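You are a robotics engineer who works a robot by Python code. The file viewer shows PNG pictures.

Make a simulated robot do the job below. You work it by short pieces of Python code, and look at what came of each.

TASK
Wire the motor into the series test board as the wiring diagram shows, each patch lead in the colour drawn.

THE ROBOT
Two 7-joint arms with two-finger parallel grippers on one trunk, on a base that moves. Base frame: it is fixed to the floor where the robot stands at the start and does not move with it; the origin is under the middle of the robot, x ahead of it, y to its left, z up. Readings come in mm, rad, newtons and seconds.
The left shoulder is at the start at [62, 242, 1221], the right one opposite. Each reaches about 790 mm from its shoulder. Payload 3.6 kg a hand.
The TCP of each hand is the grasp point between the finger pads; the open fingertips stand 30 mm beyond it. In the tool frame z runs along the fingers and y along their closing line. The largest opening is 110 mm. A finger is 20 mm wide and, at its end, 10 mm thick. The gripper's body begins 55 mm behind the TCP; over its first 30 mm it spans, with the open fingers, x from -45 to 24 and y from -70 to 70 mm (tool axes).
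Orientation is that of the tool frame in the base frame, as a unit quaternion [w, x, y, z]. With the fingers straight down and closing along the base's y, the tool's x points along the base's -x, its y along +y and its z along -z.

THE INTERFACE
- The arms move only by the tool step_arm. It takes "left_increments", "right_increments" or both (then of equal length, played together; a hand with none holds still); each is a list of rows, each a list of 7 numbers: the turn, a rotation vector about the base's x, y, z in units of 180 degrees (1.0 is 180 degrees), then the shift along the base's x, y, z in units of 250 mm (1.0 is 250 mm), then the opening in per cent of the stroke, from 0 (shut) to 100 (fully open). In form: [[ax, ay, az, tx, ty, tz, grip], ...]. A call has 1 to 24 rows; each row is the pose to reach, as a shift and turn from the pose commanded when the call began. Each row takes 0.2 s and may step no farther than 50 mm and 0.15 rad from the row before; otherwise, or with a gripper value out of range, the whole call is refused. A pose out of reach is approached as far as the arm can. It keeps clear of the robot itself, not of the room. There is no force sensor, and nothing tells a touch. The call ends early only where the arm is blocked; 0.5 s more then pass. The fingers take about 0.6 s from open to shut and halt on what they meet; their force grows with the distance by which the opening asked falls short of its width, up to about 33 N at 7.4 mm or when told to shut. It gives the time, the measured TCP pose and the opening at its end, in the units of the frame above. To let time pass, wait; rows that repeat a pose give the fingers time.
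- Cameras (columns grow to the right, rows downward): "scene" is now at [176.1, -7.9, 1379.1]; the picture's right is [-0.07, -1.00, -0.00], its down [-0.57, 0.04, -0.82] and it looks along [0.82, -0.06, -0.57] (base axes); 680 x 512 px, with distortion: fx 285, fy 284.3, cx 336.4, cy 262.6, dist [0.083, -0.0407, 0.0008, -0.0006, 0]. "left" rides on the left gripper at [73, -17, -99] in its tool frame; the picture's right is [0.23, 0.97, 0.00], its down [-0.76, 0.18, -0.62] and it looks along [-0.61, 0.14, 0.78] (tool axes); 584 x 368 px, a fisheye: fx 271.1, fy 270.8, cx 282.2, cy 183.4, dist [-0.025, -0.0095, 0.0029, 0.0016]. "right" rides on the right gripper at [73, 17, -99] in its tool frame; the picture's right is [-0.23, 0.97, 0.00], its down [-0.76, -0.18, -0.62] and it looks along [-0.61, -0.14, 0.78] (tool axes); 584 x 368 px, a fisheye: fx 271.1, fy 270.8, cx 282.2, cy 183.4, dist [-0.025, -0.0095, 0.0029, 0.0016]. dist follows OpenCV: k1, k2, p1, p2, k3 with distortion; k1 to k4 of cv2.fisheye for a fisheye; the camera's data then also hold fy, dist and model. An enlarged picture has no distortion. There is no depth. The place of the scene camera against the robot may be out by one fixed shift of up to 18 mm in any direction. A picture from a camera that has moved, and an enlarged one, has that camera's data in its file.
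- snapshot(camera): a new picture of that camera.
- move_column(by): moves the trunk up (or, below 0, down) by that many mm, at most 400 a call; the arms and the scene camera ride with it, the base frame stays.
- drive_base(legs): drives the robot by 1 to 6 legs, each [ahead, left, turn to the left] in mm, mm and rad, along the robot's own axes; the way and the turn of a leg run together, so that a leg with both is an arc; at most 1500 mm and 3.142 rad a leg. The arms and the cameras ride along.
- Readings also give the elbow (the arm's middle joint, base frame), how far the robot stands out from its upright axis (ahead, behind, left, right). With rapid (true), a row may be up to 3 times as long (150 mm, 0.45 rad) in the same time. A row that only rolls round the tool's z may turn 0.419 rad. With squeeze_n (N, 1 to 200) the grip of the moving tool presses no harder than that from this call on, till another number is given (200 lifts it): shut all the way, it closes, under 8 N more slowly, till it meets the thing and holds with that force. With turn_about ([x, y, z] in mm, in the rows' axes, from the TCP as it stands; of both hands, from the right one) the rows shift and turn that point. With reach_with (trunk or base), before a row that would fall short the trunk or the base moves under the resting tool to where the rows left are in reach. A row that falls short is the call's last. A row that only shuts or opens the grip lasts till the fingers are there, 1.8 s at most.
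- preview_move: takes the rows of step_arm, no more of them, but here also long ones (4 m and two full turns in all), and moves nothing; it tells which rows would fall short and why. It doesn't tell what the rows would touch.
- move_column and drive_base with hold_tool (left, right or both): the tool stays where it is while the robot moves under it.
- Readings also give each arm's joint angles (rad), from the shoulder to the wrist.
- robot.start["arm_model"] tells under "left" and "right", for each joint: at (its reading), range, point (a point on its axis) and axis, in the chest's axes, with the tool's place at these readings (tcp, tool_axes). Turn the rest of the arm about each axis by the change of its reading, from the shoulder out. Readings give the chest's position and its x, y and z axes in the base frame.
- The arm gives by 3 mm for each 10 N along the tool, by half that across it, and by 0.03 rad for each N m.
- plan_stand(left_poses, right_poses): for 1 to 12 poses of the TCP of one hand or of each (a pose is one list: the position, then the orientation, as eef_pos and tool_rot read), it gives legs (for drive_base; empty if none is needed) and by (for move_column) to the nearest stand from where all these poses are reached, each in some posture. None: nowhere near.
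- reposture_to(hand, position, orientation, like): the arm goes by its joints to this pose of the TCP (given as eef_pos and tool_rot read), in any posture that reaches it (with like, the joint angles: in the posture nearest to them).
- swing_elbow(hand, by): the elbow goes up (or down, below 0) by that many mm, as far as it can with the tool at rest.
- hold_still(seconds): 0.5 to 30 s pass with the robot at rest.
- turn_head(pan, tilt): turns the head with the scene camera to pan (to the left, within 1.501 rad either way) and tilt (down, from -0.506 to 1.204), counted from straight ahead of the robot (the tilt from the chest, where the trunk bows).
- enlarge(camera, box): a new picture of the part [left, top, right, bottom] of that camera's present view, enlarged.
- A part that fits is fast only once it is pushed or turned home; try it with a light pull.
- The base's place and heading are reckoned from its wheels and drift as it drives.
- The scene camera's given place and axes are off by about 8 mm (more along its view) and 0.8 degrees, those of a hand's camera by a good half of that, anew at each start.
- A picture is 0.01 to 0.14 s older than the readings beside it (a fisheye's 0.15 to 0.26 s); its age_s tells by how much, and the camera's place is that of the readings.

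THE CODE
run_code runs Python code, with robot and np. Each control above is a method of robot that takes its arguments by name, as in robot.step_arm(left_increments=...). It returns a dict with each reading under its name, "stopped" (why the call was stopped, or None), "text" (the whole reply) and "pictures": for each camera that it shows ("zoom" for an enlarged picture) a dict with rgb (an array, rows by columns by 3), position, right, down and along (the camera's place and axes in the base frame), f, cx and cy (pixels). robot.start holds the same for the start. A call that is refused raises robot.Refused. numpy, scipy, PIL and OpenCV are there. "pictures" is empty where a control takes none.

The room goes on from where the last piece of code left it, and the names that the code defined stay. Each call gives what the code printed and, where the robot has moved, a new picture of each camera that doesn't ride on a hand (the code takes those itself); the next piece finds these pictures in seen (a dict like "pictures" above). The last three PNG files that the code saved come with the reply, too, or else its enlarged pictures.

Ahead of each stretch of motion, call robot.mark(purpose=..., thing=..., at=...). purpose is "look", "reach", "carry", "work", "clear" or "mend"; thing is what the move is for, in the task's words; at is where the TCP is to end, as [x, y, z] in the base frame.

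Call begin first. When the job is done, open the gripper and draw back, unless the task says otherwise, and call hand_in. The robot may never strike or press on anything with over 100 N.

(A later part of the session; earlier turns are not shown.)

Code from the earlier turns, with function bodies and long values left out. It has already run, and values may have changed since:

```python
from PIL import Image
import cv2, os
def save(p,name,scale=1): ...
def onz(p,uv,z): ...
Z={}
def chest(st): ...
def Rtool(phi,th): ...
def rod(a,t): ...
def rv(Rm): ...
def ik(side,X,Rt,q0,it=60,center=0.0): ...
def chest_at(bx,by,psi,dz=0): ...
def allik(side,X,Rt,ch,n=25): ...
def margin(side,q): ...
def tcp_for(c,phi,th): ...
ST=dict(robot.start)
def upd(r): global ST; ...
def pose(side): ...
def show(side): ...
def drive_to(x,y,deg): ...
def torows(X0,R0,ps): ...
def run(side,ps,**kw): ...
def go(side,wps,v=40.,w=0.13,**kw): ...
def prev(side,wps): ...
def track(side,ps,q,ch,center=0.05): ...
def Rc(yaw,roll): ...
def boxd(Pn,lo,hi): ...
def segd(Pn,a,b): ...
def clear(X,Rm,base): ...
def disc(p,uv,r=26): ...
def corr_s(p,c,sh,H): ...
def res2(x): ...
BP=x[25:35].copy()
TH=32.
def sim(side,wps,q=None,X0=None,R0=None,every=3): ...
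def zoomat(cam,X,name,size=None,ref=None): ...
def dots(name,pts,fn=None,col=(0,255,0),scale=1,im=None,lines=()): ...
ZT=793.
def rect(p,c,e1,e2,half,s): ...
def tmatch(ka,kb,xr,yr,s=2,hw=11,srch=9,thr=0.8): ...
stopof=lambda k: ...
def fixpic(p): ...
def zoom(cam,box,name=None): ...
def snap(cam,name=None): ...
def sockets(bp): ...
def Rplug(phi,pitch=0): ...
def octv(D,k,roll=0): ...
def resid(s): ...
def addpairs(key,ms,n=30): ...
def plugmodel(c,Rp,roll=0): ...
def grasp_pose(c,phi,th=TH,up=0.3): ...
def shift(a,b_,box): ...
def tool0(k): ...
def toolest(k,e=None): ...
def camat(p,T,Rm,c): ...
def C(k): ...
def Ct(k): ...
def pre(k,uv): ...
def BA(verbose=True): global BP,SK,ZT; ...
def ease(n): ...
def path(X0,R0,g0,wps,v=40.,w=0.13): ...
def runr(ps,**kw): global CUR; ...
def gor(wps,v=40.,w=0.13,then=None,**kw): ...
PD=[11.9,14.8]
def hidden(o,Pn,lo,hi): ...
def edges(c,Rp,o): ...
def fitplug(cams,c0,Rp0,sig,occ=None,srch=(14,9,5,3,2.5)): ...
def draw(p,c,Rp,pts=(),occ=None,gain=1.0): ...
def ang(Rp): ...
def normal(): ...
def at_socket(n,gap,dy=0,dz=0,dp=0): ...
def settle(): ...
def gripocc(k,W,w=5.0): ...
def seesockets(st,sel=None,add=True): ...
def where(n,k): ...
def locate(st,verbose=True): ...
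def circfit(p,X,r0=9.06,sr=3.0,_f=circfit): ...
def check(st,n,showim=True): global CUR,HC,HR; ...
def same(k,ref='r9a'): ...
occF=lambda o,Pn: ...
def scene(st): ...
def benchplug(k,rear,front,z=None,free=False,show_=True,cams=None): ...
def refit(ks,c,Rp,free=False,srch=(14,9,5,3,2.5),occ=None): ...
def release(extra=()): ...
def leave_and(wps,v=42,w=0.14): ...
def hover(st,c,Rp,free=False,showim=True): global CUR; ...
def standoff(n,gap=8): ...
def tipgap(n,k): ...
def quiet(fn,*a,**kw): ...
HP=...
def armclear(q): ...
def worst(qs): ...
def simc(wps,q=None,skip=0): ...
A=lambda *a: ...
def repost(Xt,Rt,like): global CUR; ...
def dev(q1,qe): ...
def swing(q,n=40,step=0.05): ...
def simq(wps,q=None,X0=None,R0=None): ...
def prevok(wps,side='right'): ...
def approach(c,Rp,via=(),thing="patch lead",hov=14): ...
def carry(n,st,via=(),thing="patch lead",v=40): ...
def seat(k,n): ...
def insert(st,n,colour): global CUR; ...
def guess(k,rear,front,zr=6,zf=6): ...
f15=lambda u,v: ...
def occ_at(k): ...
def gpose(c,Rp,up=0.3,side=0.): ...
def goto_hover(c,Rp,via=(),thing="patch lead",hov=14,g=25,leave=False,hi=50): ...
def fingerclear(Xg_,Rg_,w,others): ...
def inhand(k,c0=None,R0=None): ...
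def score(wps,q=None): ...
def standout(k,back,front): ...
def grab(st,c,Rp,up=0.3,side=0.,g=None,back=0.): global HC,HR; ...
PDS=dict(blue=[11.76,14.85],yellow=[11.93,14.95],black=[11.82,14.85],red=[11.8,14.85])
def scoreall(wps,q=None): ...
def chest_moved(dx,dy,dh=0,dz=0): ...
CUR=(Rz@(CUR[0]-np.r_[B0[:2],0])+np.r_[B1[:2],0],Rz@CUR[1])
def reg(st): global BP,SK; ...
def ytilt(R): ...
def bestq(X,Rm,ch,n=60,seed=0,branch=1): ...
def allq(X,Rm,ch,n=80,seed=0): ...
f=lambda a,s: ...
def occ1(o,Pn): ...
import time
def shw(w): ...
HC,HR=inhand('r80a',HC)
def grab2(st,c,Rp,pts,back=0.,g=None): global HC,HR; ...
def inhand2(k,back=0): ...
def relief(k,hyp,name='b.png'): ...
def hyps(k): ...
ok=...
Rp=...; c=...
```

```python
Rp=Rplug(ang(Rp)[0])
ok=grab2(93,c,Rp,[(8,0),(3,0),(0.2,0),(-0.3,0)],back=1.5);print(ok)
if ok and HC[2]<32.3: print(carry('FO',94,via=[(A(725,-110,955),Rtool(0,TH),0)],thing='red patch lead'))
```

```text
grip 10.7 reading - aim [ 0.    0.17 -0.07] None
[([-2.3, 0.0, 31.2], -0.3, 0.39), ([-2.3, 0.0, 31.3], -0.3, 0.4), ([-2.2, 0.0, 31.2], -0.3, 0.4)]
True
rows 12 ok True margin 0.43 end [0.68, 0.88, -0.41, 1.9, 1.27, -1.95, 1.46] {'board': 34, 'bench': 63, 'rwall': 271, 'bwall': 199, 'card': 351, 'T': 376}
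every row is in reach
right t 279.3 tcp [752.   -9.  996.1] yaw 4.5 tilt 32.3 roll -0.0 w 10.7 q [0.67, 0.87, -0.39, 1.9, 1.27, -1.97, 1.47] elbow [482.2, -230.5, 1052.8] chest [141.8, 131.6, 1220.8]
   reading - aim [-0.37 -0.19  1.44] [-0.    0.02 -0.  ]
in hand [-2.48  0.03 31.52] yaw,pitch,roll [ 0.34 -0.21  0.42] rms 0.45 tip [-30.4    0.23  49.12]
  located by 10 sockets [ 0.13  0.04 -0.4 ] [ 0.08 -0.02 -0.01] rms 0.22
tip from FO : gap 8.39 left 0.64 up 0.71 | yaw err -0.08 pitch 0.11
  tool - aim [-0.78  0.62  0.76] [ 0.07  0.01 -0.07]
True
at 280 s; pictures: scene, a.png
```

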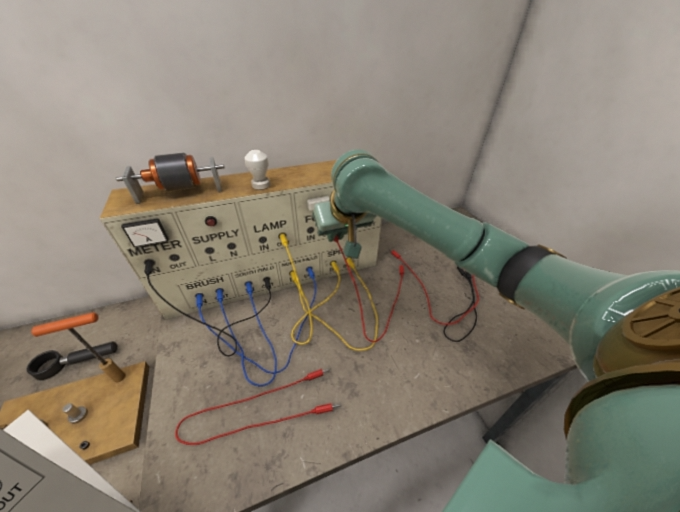

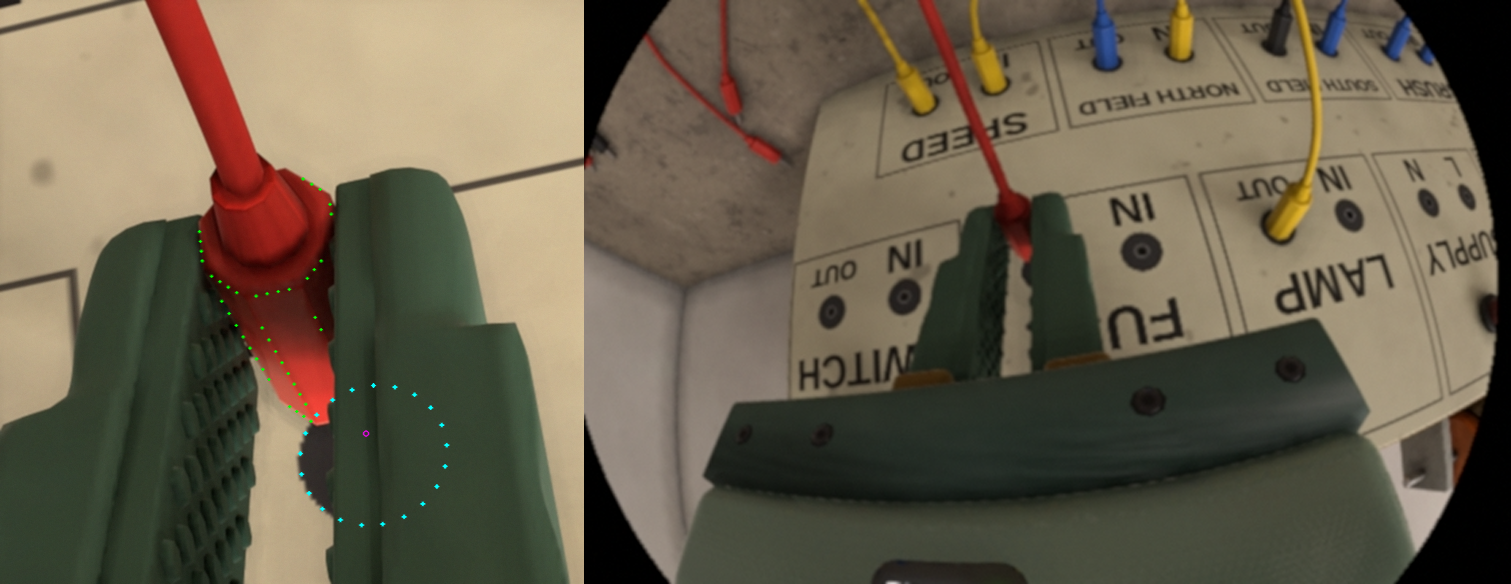

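```python
print(insert(94,'FO','red'))
scene(98);zoom('scene',[372,243,432,288],'s98z');save(Z['s98z'],'b.png')
```

```text
tip from FO : gap -5.54 left 0.26 up 0.50 | yaw err -0.17 pitch 0.63
tip from FO : gap -18.13 left 0.22 up 0.50 | yaw err 0.10 pitch 0.03
  pressed by 5.9, seat 6.10
tip from FO : gap -18.07 left 0.23 up 0.63 | yaw err 0.01 pitch 0.43
  tool - aim [0.72 0.37 0.07] [-0.2   0.09  0.02]
  seat 6.05
HOME t 283.8 None
True
at 284 s; pictures: scene, a.png, b.png
```

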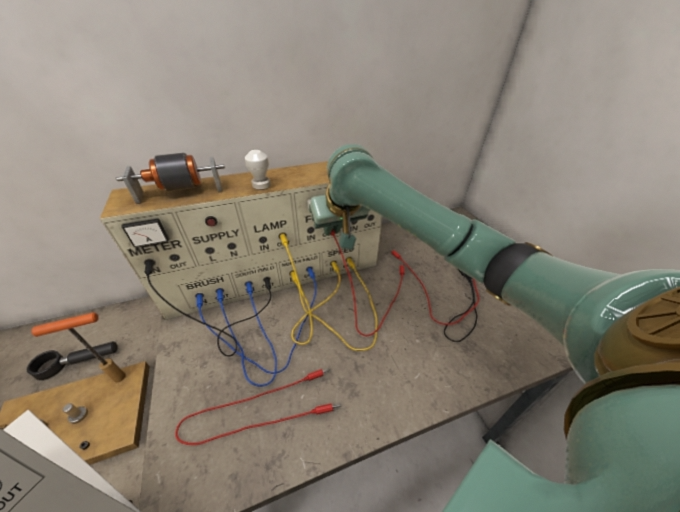

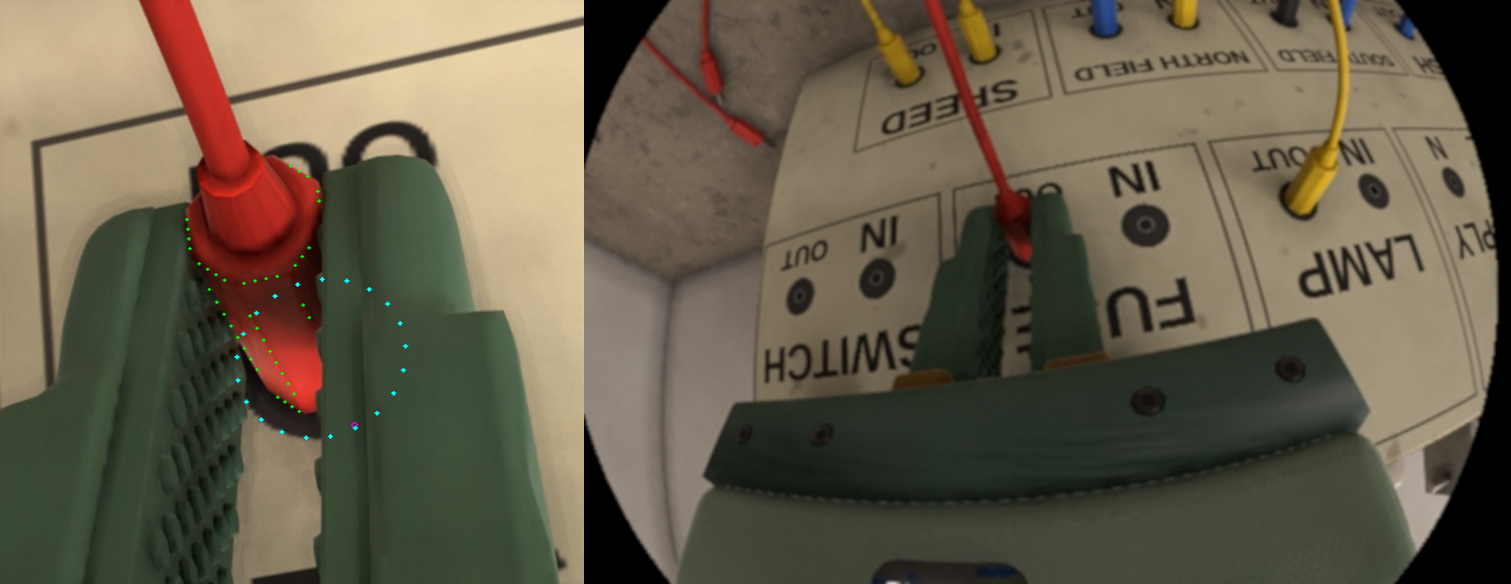

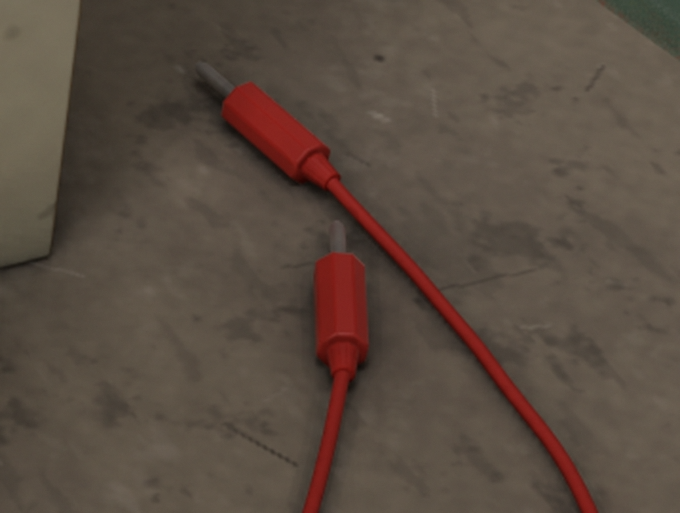

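```python
cA,RA=benchplug('s98z',(312,165),(240,103))
c,Rp=benchplug('s98z',(342,348),(339,265))
for px in [(385,243),(420,280),(455,322),(490,365)]: print((Rp.T@(onz(C('s98z'),px,ZT+2)-c)).round(1))
ok=goto_hover(c,Rp,via=[(A(735,-110,1005),Rtool(-5,TH),23),(A(745,-185,925),Rtool(-18,TH),21)],thing='red patch lead, second plug',leave=True,g=20)
print(ok)
if ok: c,Rp=hover(99,c,Rp)
```

```text
plug [ 848.58 -217.48  805.55] above bench 6.00 yaw,pitch,roll [15.2   0.07 -0.06] rms 0.29
plug [ 780.98 -204.56  805.55] above bench 6.00 yaw,pitch,roll [-23.42   0.01  -0.37] rms 0.36
[ 31.6 -12.6  -4.1]
[ 18.7 -20.8  -4.1]
[  4.3 -28.7  -4.2]
[-10.1 -36.3  -4.2]
rows 12 ok True margin 0.53 end [0.23, 0.97, -0.2, 1.55, 0.9, -1.43, 1.47] {'board': 41, 'bench': 14, 'rwall': 263, 'bwall': 192, 'card': 407, 'T': 428}
every row is in reach
right t 287.0 tcp [ 766.6 -197.6  844. ] yaw -23.3 tilt 32.1 roll -0.4 w 22.0 q [0.22, 0.95, -0.18, 1.56, 0.88, -1.44, 1.45] elbow [413.2, -283.7, 1039.0] chest [140.8, 130.3, 1220.4]
   reading - aim [ 0.2   0.64 -1.29] [-0.4   0.06  0.13]
True
  tool - aim [ 0.06  0.19 -1.65] [-0.32  0.07  0.18]
plug [ 779.62 -204.42  805.46] above bench 5.91 yaw,pitch,roll [-23.78  -1.16   1.65] rms 0.52 moved [-1.37  0.14 -0.09]
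at 288 s; pictures: scene, a.png
```

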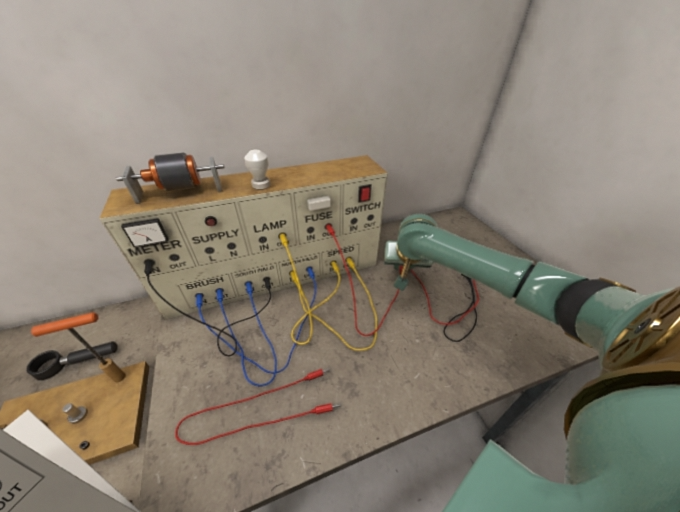

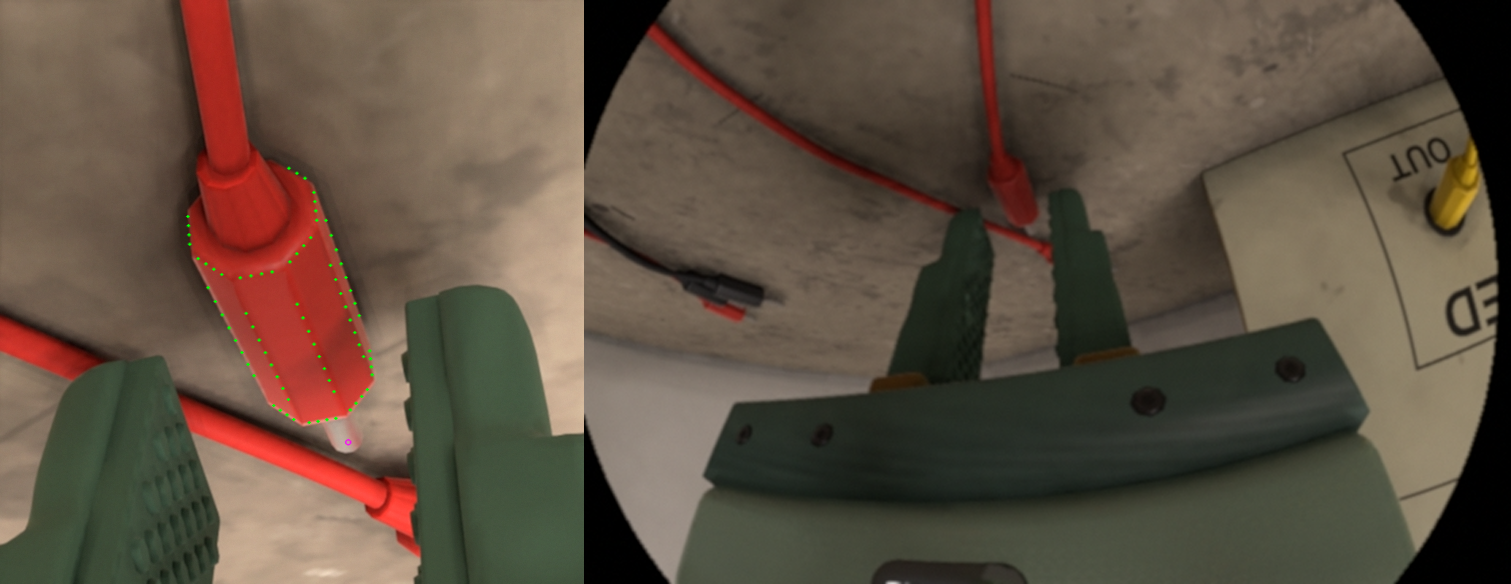

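```python
Rp=Rplug(ang(Rp)[0])
ok=grab2(100,c,Rp,[(8,0),(3,0),(0.2,0),(-0.3,0)],back=1.5);print(ok)
if ok and HC[2]<32.8: print(carry('WI',101,via=[(A(730,-160,960),Rtool(-8,TH),0)],thing='red patch lead'))
```

```text
grip 10.8 reading - aim [0.3 0.6 0.5] None
[([-2.6, 0.0, 32.0], 1.1, 0.44), ([-2.6, 0.0, 32.1], 1.2, 0.49), ([-2.5, 0.0, 32.0], 1.1, 0.51)]
True
rows 11 ok True margin 0.45 end [0.55, 1.04, -0.28, 1.88, 1.34, -1.81, 1.31] {'board': 35, 'bench': 69, 'rwall': 254, 'bwall': 200, 'card': 417, 'T': 441}
every row is in reach
right t 291.4 tcp [757.7 -75.5 994.5] yaw 4.5 tilt 30.6 roll 0.2 w 10.8 q [0.55, 1.04, -0.28, 1.88, 1.35, -1.81, 1.31] elbow [462.5, -281.3, 1080.5] chest [140.9, 130.4, 1220.4]
   reading - aim [-0.25 -0.83 -1.15] [ 0.19  0.26 -0.09]
in hand [-2.37  0.03 31.97] yaw,pitch,roll [0.34 0.06 0.86] rms 0.48 tip [-30.37   0.22  49.43]
  located by 6 sockets [0.69 0.13 0.16] [ 0.03 -0.01  0.02] rms 0.23
tip from WI : gap 7.93 left -0.62 up -0.88 | yaw err -0.14 pitch -1.15
  tool - aim [ 0.38 -0.54 -0.15] [ 0.19  0.11 -0.15]
True
at 292 s; pictures: scene, a.png
```

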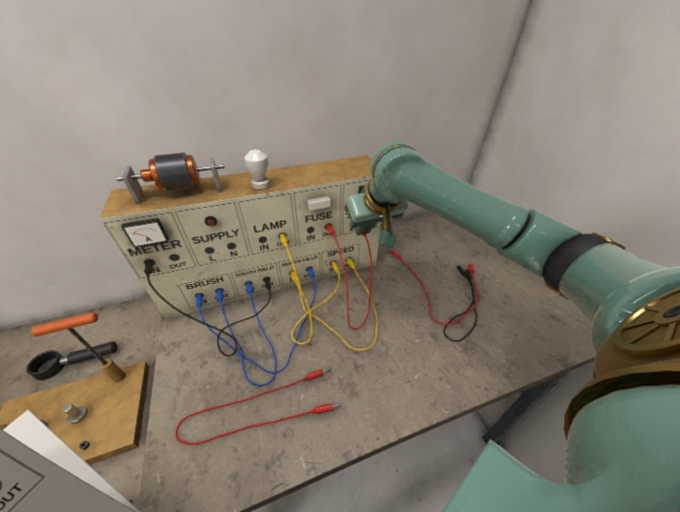

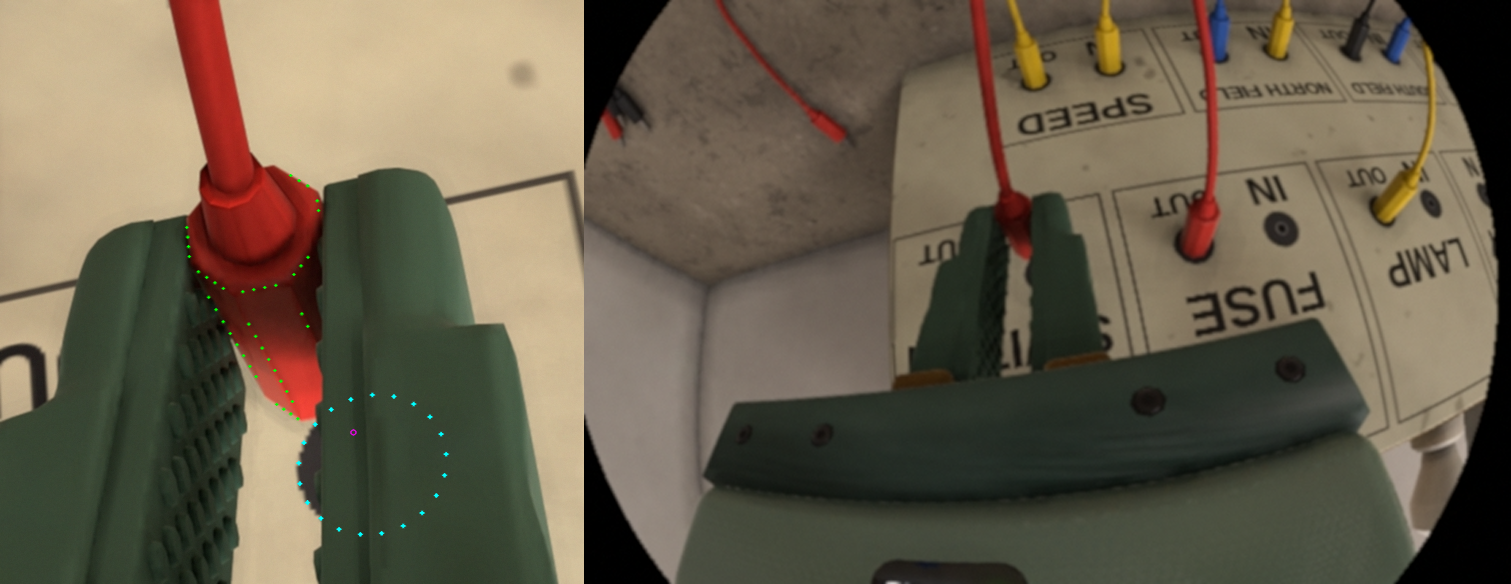

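```python
print(insert(101,'WI','red'))
scene(105);zoom('scene',[380,235,510,350],'s105z');save(Z['s105z'],'b.png')
```

```text
tip from WI : gap -5.43 left 0.43 up 0.96 | yaw err 0.04 pitch 0.14
tip from WI : gap -18.01 left 0.49 up 0.72 | yaw err 0.07 pitch -0.50
  pressed by 5.8, seat 6.30
tip from WI : gap -18.02 left 0.47 up 0.85 | yaw err -0.06 pitch 0.10
  tool - aim [0.59 0.56 0.55] [ 0.02  0.21 -0.06]
  seat 6.20
HOME t 295.9 None
True
at 296 s; pictures: scene, a.png, b.png
```

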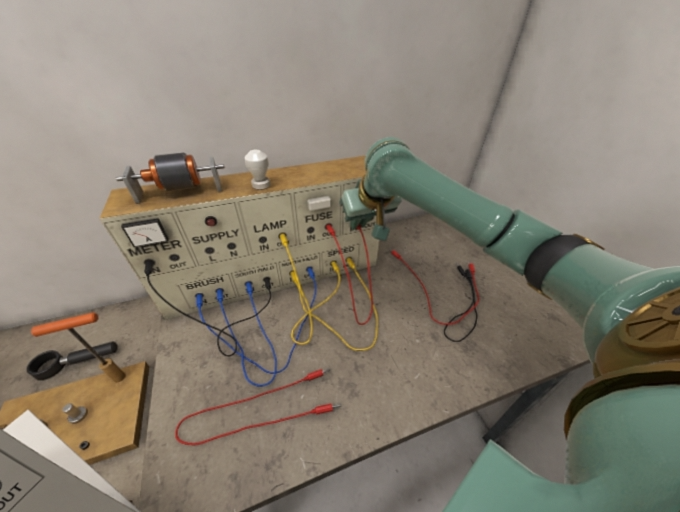

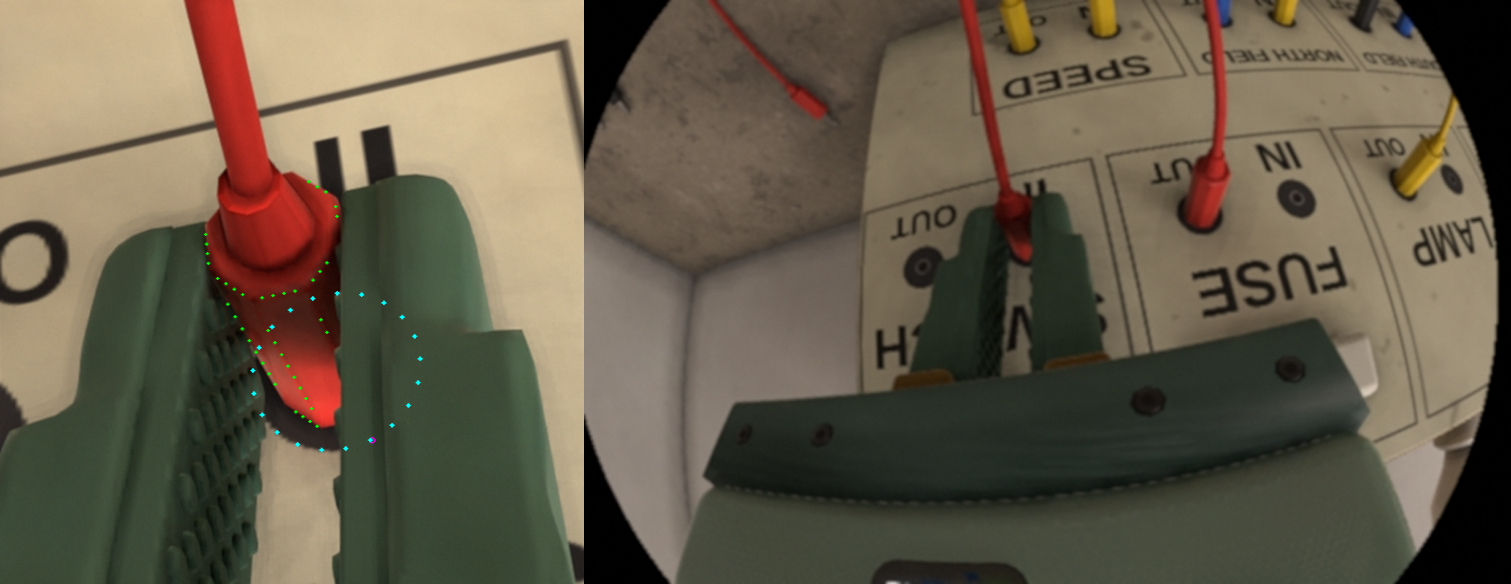

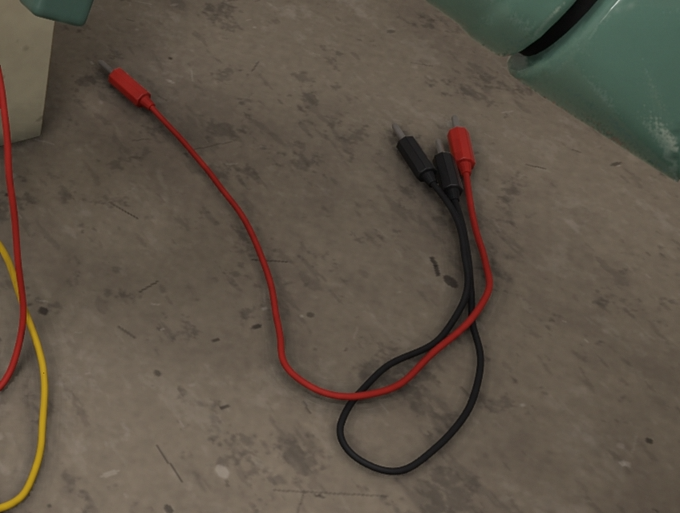

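```python
zoom('scene',[443,250,495,289],'s105y');save(Z['s105y'],'a.png')
```

```text
at 296 s; pictures: a.png
```

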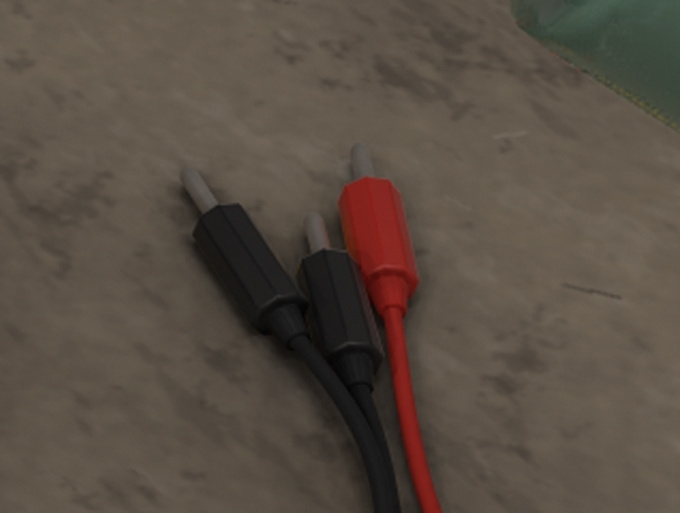

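```python
PD[:]=PDS['red'];cB,RB=benchplug('s105y',(389,280),(369,195))
PD[:]=PDS['black'];k1,K1=benchplug('s105y',(280,310),(218,225));k2,K2=benchplug('s105y',(353,358),(327,268))
im=draw(C('s105y'),k1,K1,gain=2);p=dict(C('s105y'));p['rgb']=im;im=draw(p,k2,K2);p['rgb']=im;im=draw(p,cB,RB)
Image.fromarray(cv2.resize(im[120:430,160:450],None,fx=3,fy=3,interpolation=cv2.INTER_CUBIC)).save('a.png')
print('K2 in K1 frame',K1.T@(k2-k1),'B in K1',K1.T@(cB-k1))
for back in (1.5,-2,-5):
  for w,s in ((14,0),(16,1),(20,3)):
    Xg_,Rg_=gpose(k1-back*K1[:,0],K1,0.3,s);print(back,w,s,fingerclear(Xg_,Rg_,w,[(k2,K2),(cB,RB)]))
```

```text
plug [ 736.69 -393.82  805.55] above bench 6.00 yaw,pitch,roll [-26.74   0.04   0.92] rms 0.44
plug [ 736.32 -361.58  805.55] above bench 6.00 yaw,pitch,roll [-7.3  -0.01  3.01] rms 0.42
plug [ 718.03 -371.63  805.55] above bench 6.00 yaw,pitch,roll [-23.42   0.06   0.23] rms 0.34
K2 in K1 frame [-16.86 -12.28   0.64] B in K1 [  4.47 -31.88   1.68]
1.5 14 0 [np.float64(13.1), np.float64(0.0)]
1.5 16 1 [np.float64(14.9), np.float64(0.0)]
1.5 20 3 [np.float64(18.6), np.float64(0.0)]
-2 14 0 [np.float64(14.0), np.float64(0.0)]
-2 16 1 [np.float64(15.9), np.float64(0.0)]
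-2 20 3 [np.float64(19.8), np.float64(0.0)]
-5 14 0 [np.float64(14.8), np.float64(0.0)]
-5 16 1 [np.float64(16.6), np.float64(0.0)]
-5 20 3 [np.float64(20.4), np.float64(0.0)]
at 296 s; pictures: a.png
```

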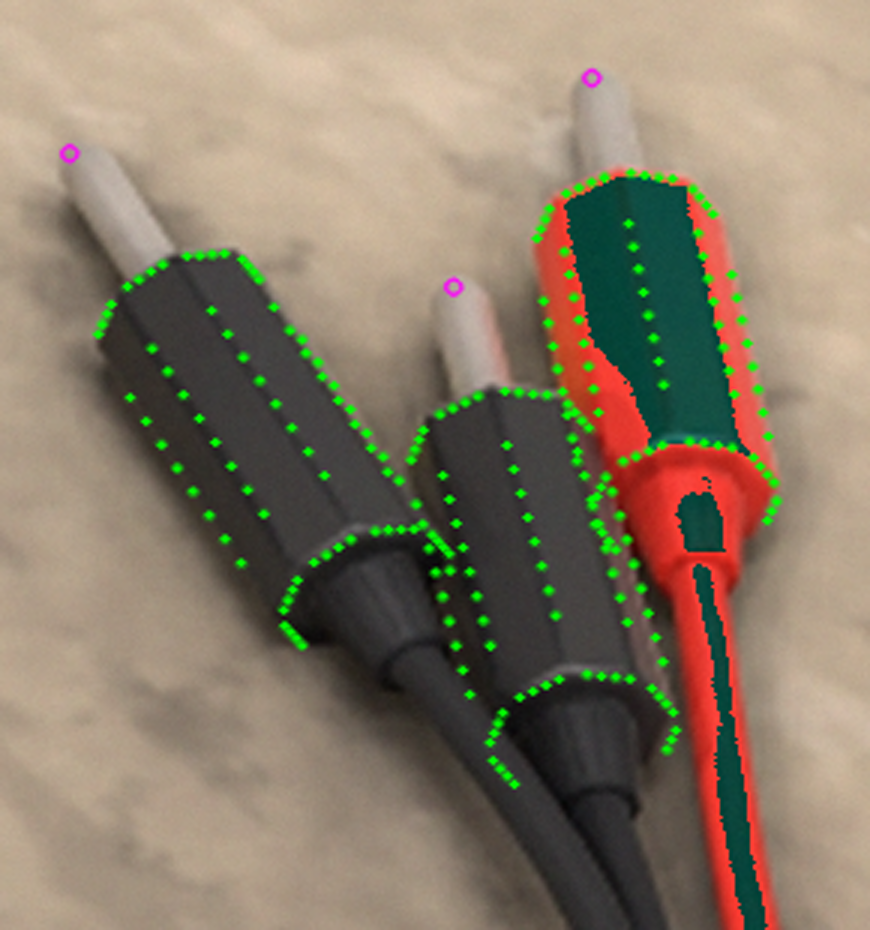

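```python
PD[:]=PDS['red']
loc=lambda Pn:(Pn-[BP[0],BP[1],0])@rod([0,0,1],BP[2])
body=np.array([[x,y,z] for x in np.linspace(-45,24,15) for y in (-70,70) for z in (-55,-70,-85)])
for yw,s in ((15,0),(20,-3),(25,-3)):
    Xg_,Rg_=gpose(cA-1.5*RA[:,0],Rplug(yw),0.3,s);print(yw,s,round(boxd(loc(Xg_+body@Rg_.T),[0,-275,800],[116,275,1082]),1),round(boxd(loc(Xg_+HP@Rg_.T),[0,-275,800],[116,275,1082]),1))
print(onz(C('s98z'),(48,256),ZT),BP[:3],np.array([BP[0],BP[1],0])+rod([0,0,1],BP[2])@[0,-275,0])
print(HP.tolist())
```

```text
15 0 5.9 26.0
20 -3 12.6 33.2
25 -3 17.8 38.9
[ 825.09 -145.35  799.55] [800.55 127.65   0.09] [ 823.95 -146.35    0.  ]
[[-10, -25, 30], [-10, 25, 30], [10, -25, 30], [10, 25, 30], [-22, -62, -55], [-22, -62, -100], [-22, 62, -55], [-22, 62, -100], [22, -62, -55], [22, -62, -100], [22, 62, -55], [22, 62, -100], [-45, -16, -52], [-45, -16, -90], [-45, 16, -52], [-45, 16, -90], [59, 5, -113], [59, 5, -85], [59, 29, -113], [59, 29, -85], [87, 5, -113], [87, 5, -85], [87, 29, -113], [87, 29, -85]]
at 296 s; pictures: none, as the robot has not moved
```

```python
ok=goto_hover(cA,RA,via=[(A(755,-170,1015),Rtool(9,TH),25),(A(800,-228,940),Rtool(15,TH),25)],thing='second red patch lead',leave=True)
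print(ok)
if ok: c,Rp=hover(106,cA,RA)
```

```text
rows 12 ok True margin 0.62 end [0.43, 0.92, -0.11, 1.09, 1.29, -1.12, 0.14] {'board': 24, 'bench': 15, 'rwall': 241, 'bwall': 132, 'card': 485, 'T': 503}
every row is in reach
right t 299.0 tcp [ 833.  -221.5  847.4] yaw 15.0 tilt 31.8 roll -0.2 w 26.8 q [0.44, 0.88, -0.06, 1.08, 1.26, -1.15, 0.13] elbow [448.1, -257.3, 1038.4] chest [140.7, 130.2, 1221.7]
   reading - aim [-0.23  0.14  2.1 ] [-0.25  0.11 -0.2 ]
True
  tool - aim [0.3  0.6  0.48] [-0.24  0.18 -0.12]
plug [ 847.39 -218.1   805.24] above bench 5.69 yaw,pitch,roll [14.7  -1.19  1.34] rms 0.41 moved [-1.19 -0.62 -0.31]
at 300 s; pictures: scene, a.png
```

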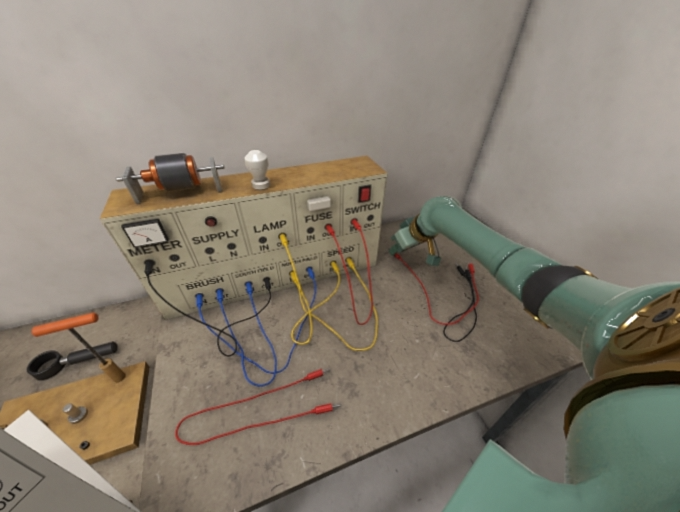

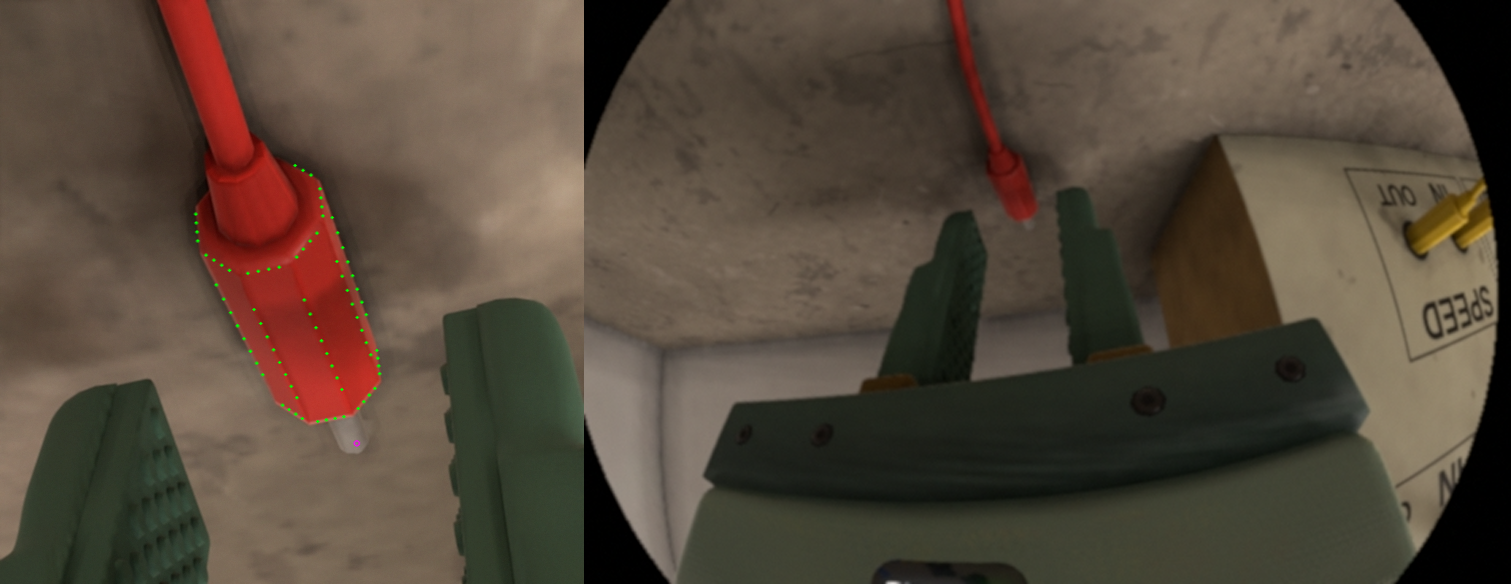

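```python
Rp=Rplug(ang(Rp)[0])
ok=grab2(107,c,Rp,[(9,0),(3,0),(0.4,0),(0,0)],back=1.0);print(ok)
X,Rm=CUR;ch=chest(ST)
head=[(X+[-5,-3,35],Rm,0,22),(A(785,-280,960),Rtool(8,36),0),(A(735,-360,1170),Rtool(-5,48),0),(A(735,-385,1310),Rtool(-10,58),0),(A(730,-380,1395),Rtool(-10,64),0,24),(A(715,-250,1410),Rtool(0,64),0,26),(A(705,-230,1350),Rtool(3,60),0,20),(A(660,-205,1270),Rtool(5,52),0,26)]
m,qh=scoreall(head);print(m,qh.round(2))
rng=np.random.default_rng(1);res=[];t0=time.time()
while time.time()-t0<12:
    p1=A(rng.uniform(620,690),rng.uniform(-220,-130),rng.uniform(1100,1180))
    w=[(p1,Rtool(rng.uniform(-5,25),rng.uniform(32,48)),0)]+standoff('WO')
    m,q=scoreall(w,qh);res.append((m,q,w))
res.sort(key=lambda a:-min(a[0],0.2)-0.3*margin('right',a[1]))
for m,q,w in res[:5]+res[-1:]: print(m,q.round(2).tolist(),shw(w[:1]))
```

```text
grip 10.8 reading - aim [-0.74  0.48 -0.48] None
[([-2.4, 0.0, 31.1], 0.4, 0.47), ([-2.4, 0.0, 31.1], 0.5, 0.48), ([-2.3, 0.0, 31.0], 0.4, 0.48)]
True
0.33 [-0.25  1.32  1.23  2.18  1.95 -2.1   1.29]
0.27 [0.38, 1.05, -0.07, 1.85, 1.34, -1.75, 1.16] [([631.0, -218.0, 1105.0], [24.0, 42.0])]
0.25 [0.38, 1.07, -0.09, 1.85, 1.34, -1.73, 1.17] [([647.0, -205.0, 1106.0], [21.0, 46.0])]
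0.24 [0.38, 1.07, -0.09, 1.85, 1.34, -1.73, 1.17] [([625.0, -214.0, 1107.0], [20.0, 40.0])]
0.25 [0.39, 1.1, -0.13, 1.85, 1.35, -1.69, 1.18] [([638.0, -213.0, 1121.0], [18.0, 43.0])]
0.24 [0.39, 1.11, -0.13, 1.85, 1.35, -1.69, 1.18] [([642.0, -189.0, 1115.0], [24.0, 45.0])]
0.03 [-0.62, 1.88, 0.36, 1.85, 1.39, -0.92, 1.35] [([631.0, -132.0, 1173.0], [-1.0, 48.0])]
at 301 s; pictures: scene, a.png
```

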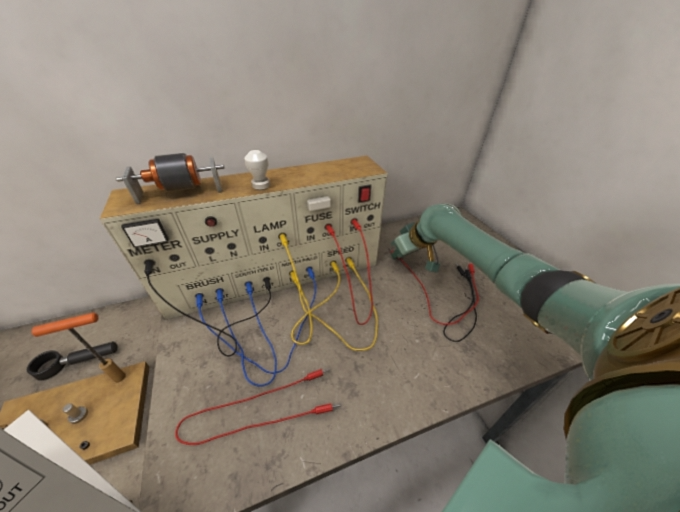

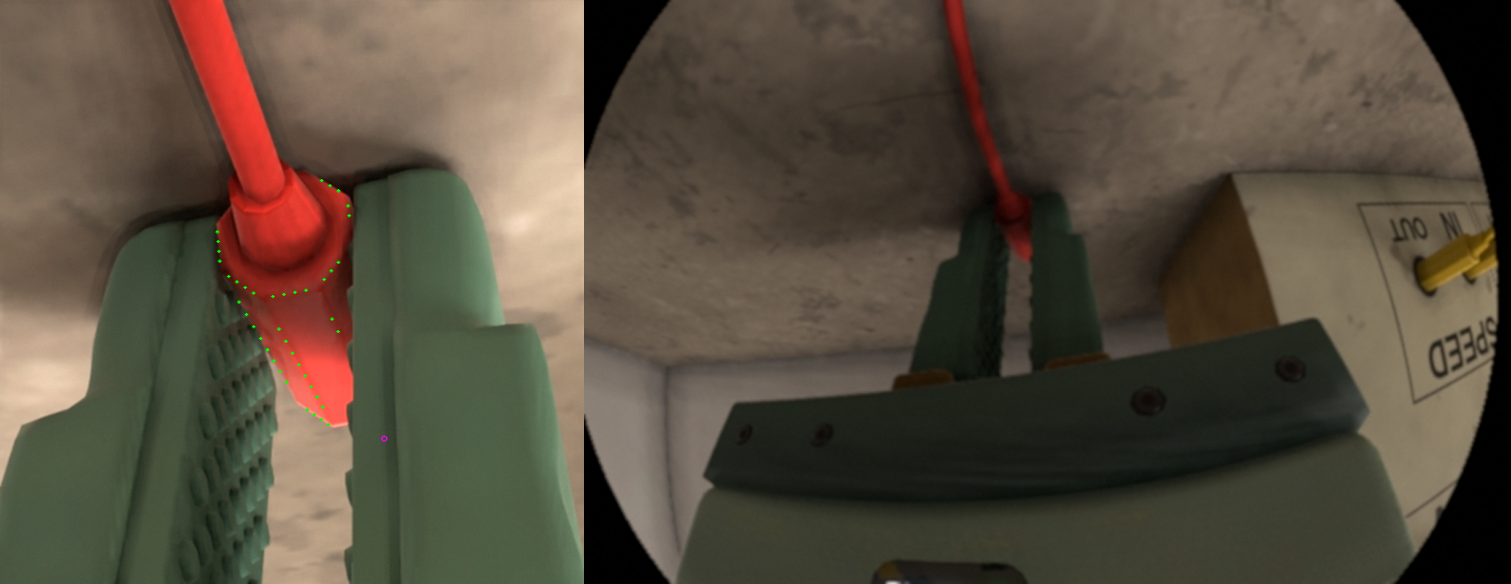

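```python
wps=head+[(A(642,-200,1112),Rtool(16,42),0)]+standoff('WO')
simc(wps,skip=2)
if prevok(wps):
    robot.mark(purpose='carry',thing='second red patch lead',at=wps[-1][0].round().tolist())
    gor(wps,v=38,w=0.14);settle();_,t=quiet(check,108,'WO');L=t.splitlines();print('\n'.join([L[0]]+L[-3:]))
```

```text
rows 42 ok True margin 0.23 end [0.4, 1.14, -0.16, 1.85, 1.35, -1.66, 1.19] {'board': 34, 'bench': 66, 'rwall': 173, 'bwall': 155, 'card': 456, 'T': 484}
every row is in reach
right t 310.3 tcp [ 761.5 -118.8  994.1] yaw 4.8 tilt 31.8 roll 0.3 w 10.8 q [0.39, 1.15, -0.15, 1.86, 1.35, -1.64, 1.18] elbow [441.3, -309.3, 1099.3] chest [142.0, 130.0, 1219.7]
   reading - aim [-0.56 -0.41 -0.58] [ 0.31 -0.25  0.29]
in hand [-2.55  0.03 31.15] yaw,pitch,roll [ 0.34 -0.18  0.62] rms 0.44 tip [-30.48   0.23  48.72]
  located by 6 sockets [0.38 0.15 0.41] [0.01 0.   0.02] rms 0.20
tip from WO : gap 7.53 left 1.17 up -0.18 | yaw err 0.32 pitch -0.27
  tool - aim [ 0.07  0.75 -0.14] [ 0.38 -0.3   0.29]
at 311 s; pictures: scene, a.png
```

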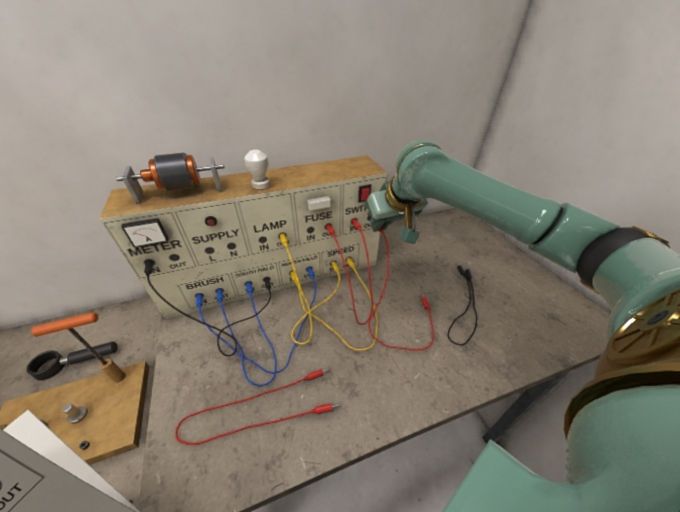

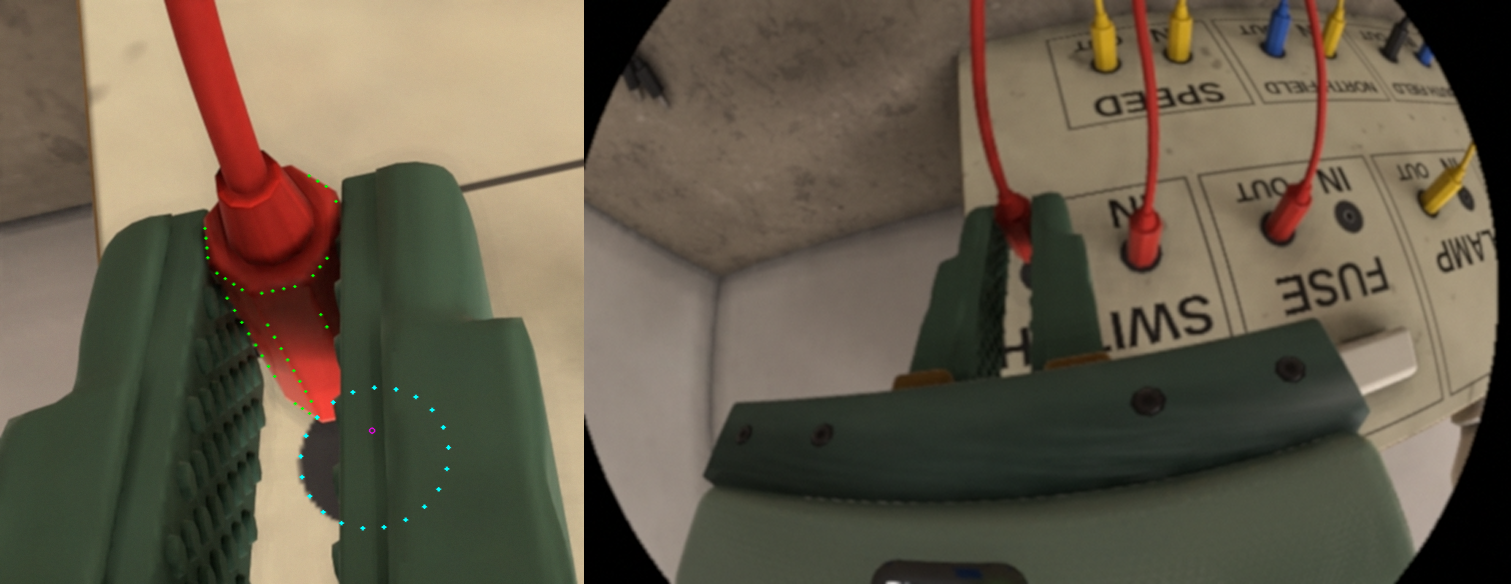

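```python
print(insert(108,'WO','red'))
scene(112);zoom('scene',[396,280,456,325],'s112z');save(Z['s112z'],'b.png');zoom('scene',[440,252,492,291],'s112k');save(Z['s112k'],'c.png')
```

```text
tip from WO : gap -4.51 left 0.24 up 0.55 | yaw err -0.01 pitch 0.15
tip from WO : gap -18.11 left 0.25 up 0.52 | yaw err 0.13 pitch -0.59
  pressed by 5.5, seat 6.35
tip from WO : gap -17.95 left 0.12 up 0.53 | yaw err 0.13 pitch 0.12
  tool - aim [0.3  0.09 0.17] [-0.16  0.12  0.14]
  seat 6.05
HOME t 314.9 None
True
at 315 s; pictures: scene, a.png, b.png, c.png
```

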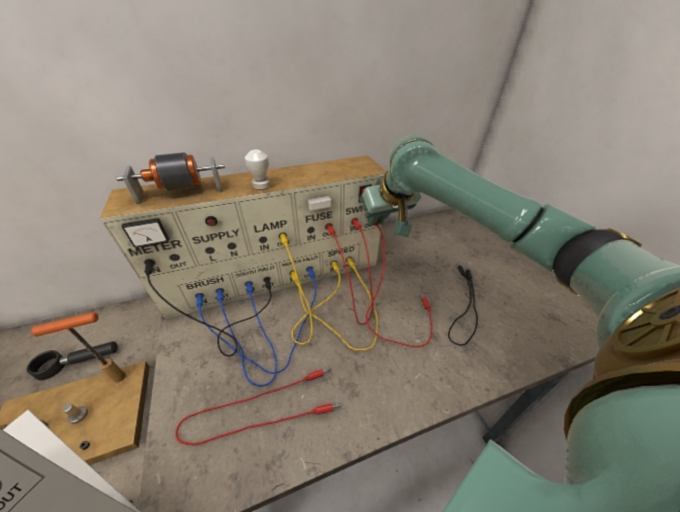

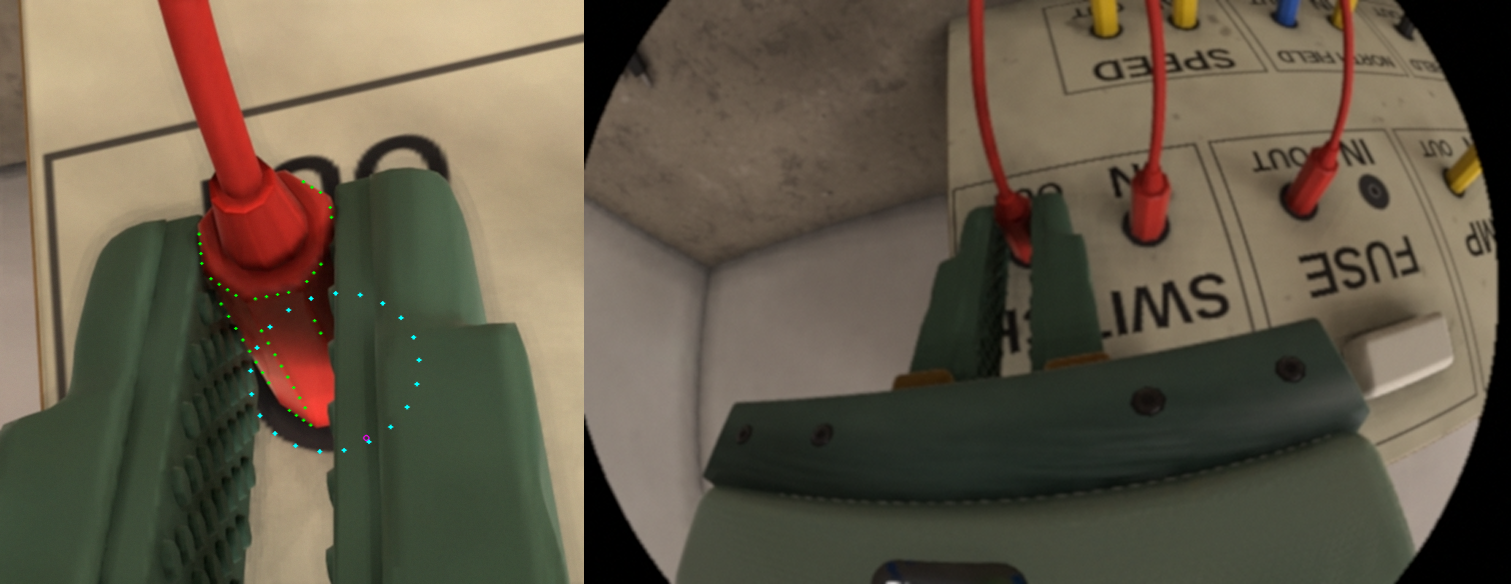

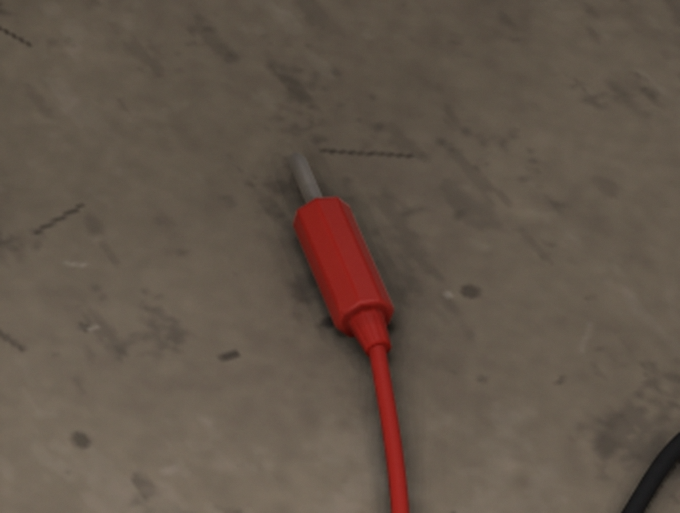

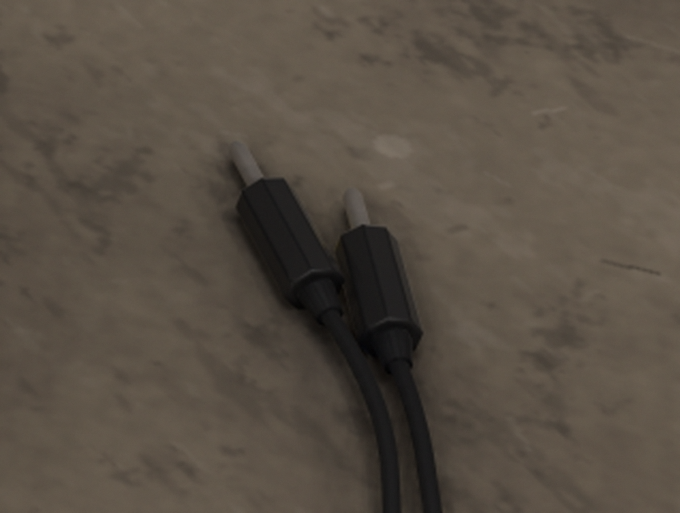

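```python
c,Rp=benchplug('s112z',(364,313),(320,213))
ok=goto_hover(c,Rp,via=[(A(715,-175,1005),Rtool(-2,TH),25),(A(662,-215,925),Rtool(-8,TH),25)],thing='second red patch lead, second plug',leave=True)
print(ok)
if ok: c,Rp=hover(113,c,Rp)
```

```text
plug [ 654.79 -209.38  805.55] above bench 6.00 yaw,pitch,roll [-9.22 -0.01  0.34] rms 0.36
rows 11 ok True margin 0.38 end [-0.43, 0.77, 0.35, 2.04, 0.85, -1.39, 1.17] {'board': 70, 'bench': 14, 'rwall': 234, 'bwall': 235, 'card': 467, 'T': 524}
every row is in reach
right t 318.2 tcp [ 638.5 -208.7  845.3] yaw -9.4 tilt 31.9 roll -0.0 w 26.7 q [-0.4, 0.73, 0.38, 2.04, 0.86, -1.42, 1.13] elbow [274.3, -311.5, 1008.5] chest [141.2, 130.6, 1219.5]
   reading - aim [-0.6  -1.87  0.01] [-0.03  0.08 -0.22]
True
  tool - aim [-0.45 -1.28  0.56] [-0.02  0.07 -0.2 ]
plug [ 654.18 -209.88  805.67] above bench 6.12 yaw,pitch,roll [-9.92 -1.01  1.56] rms 0.38 moved [-0.61 -0.5   0.12]
at 319 s; pictures: scene, a.png
```

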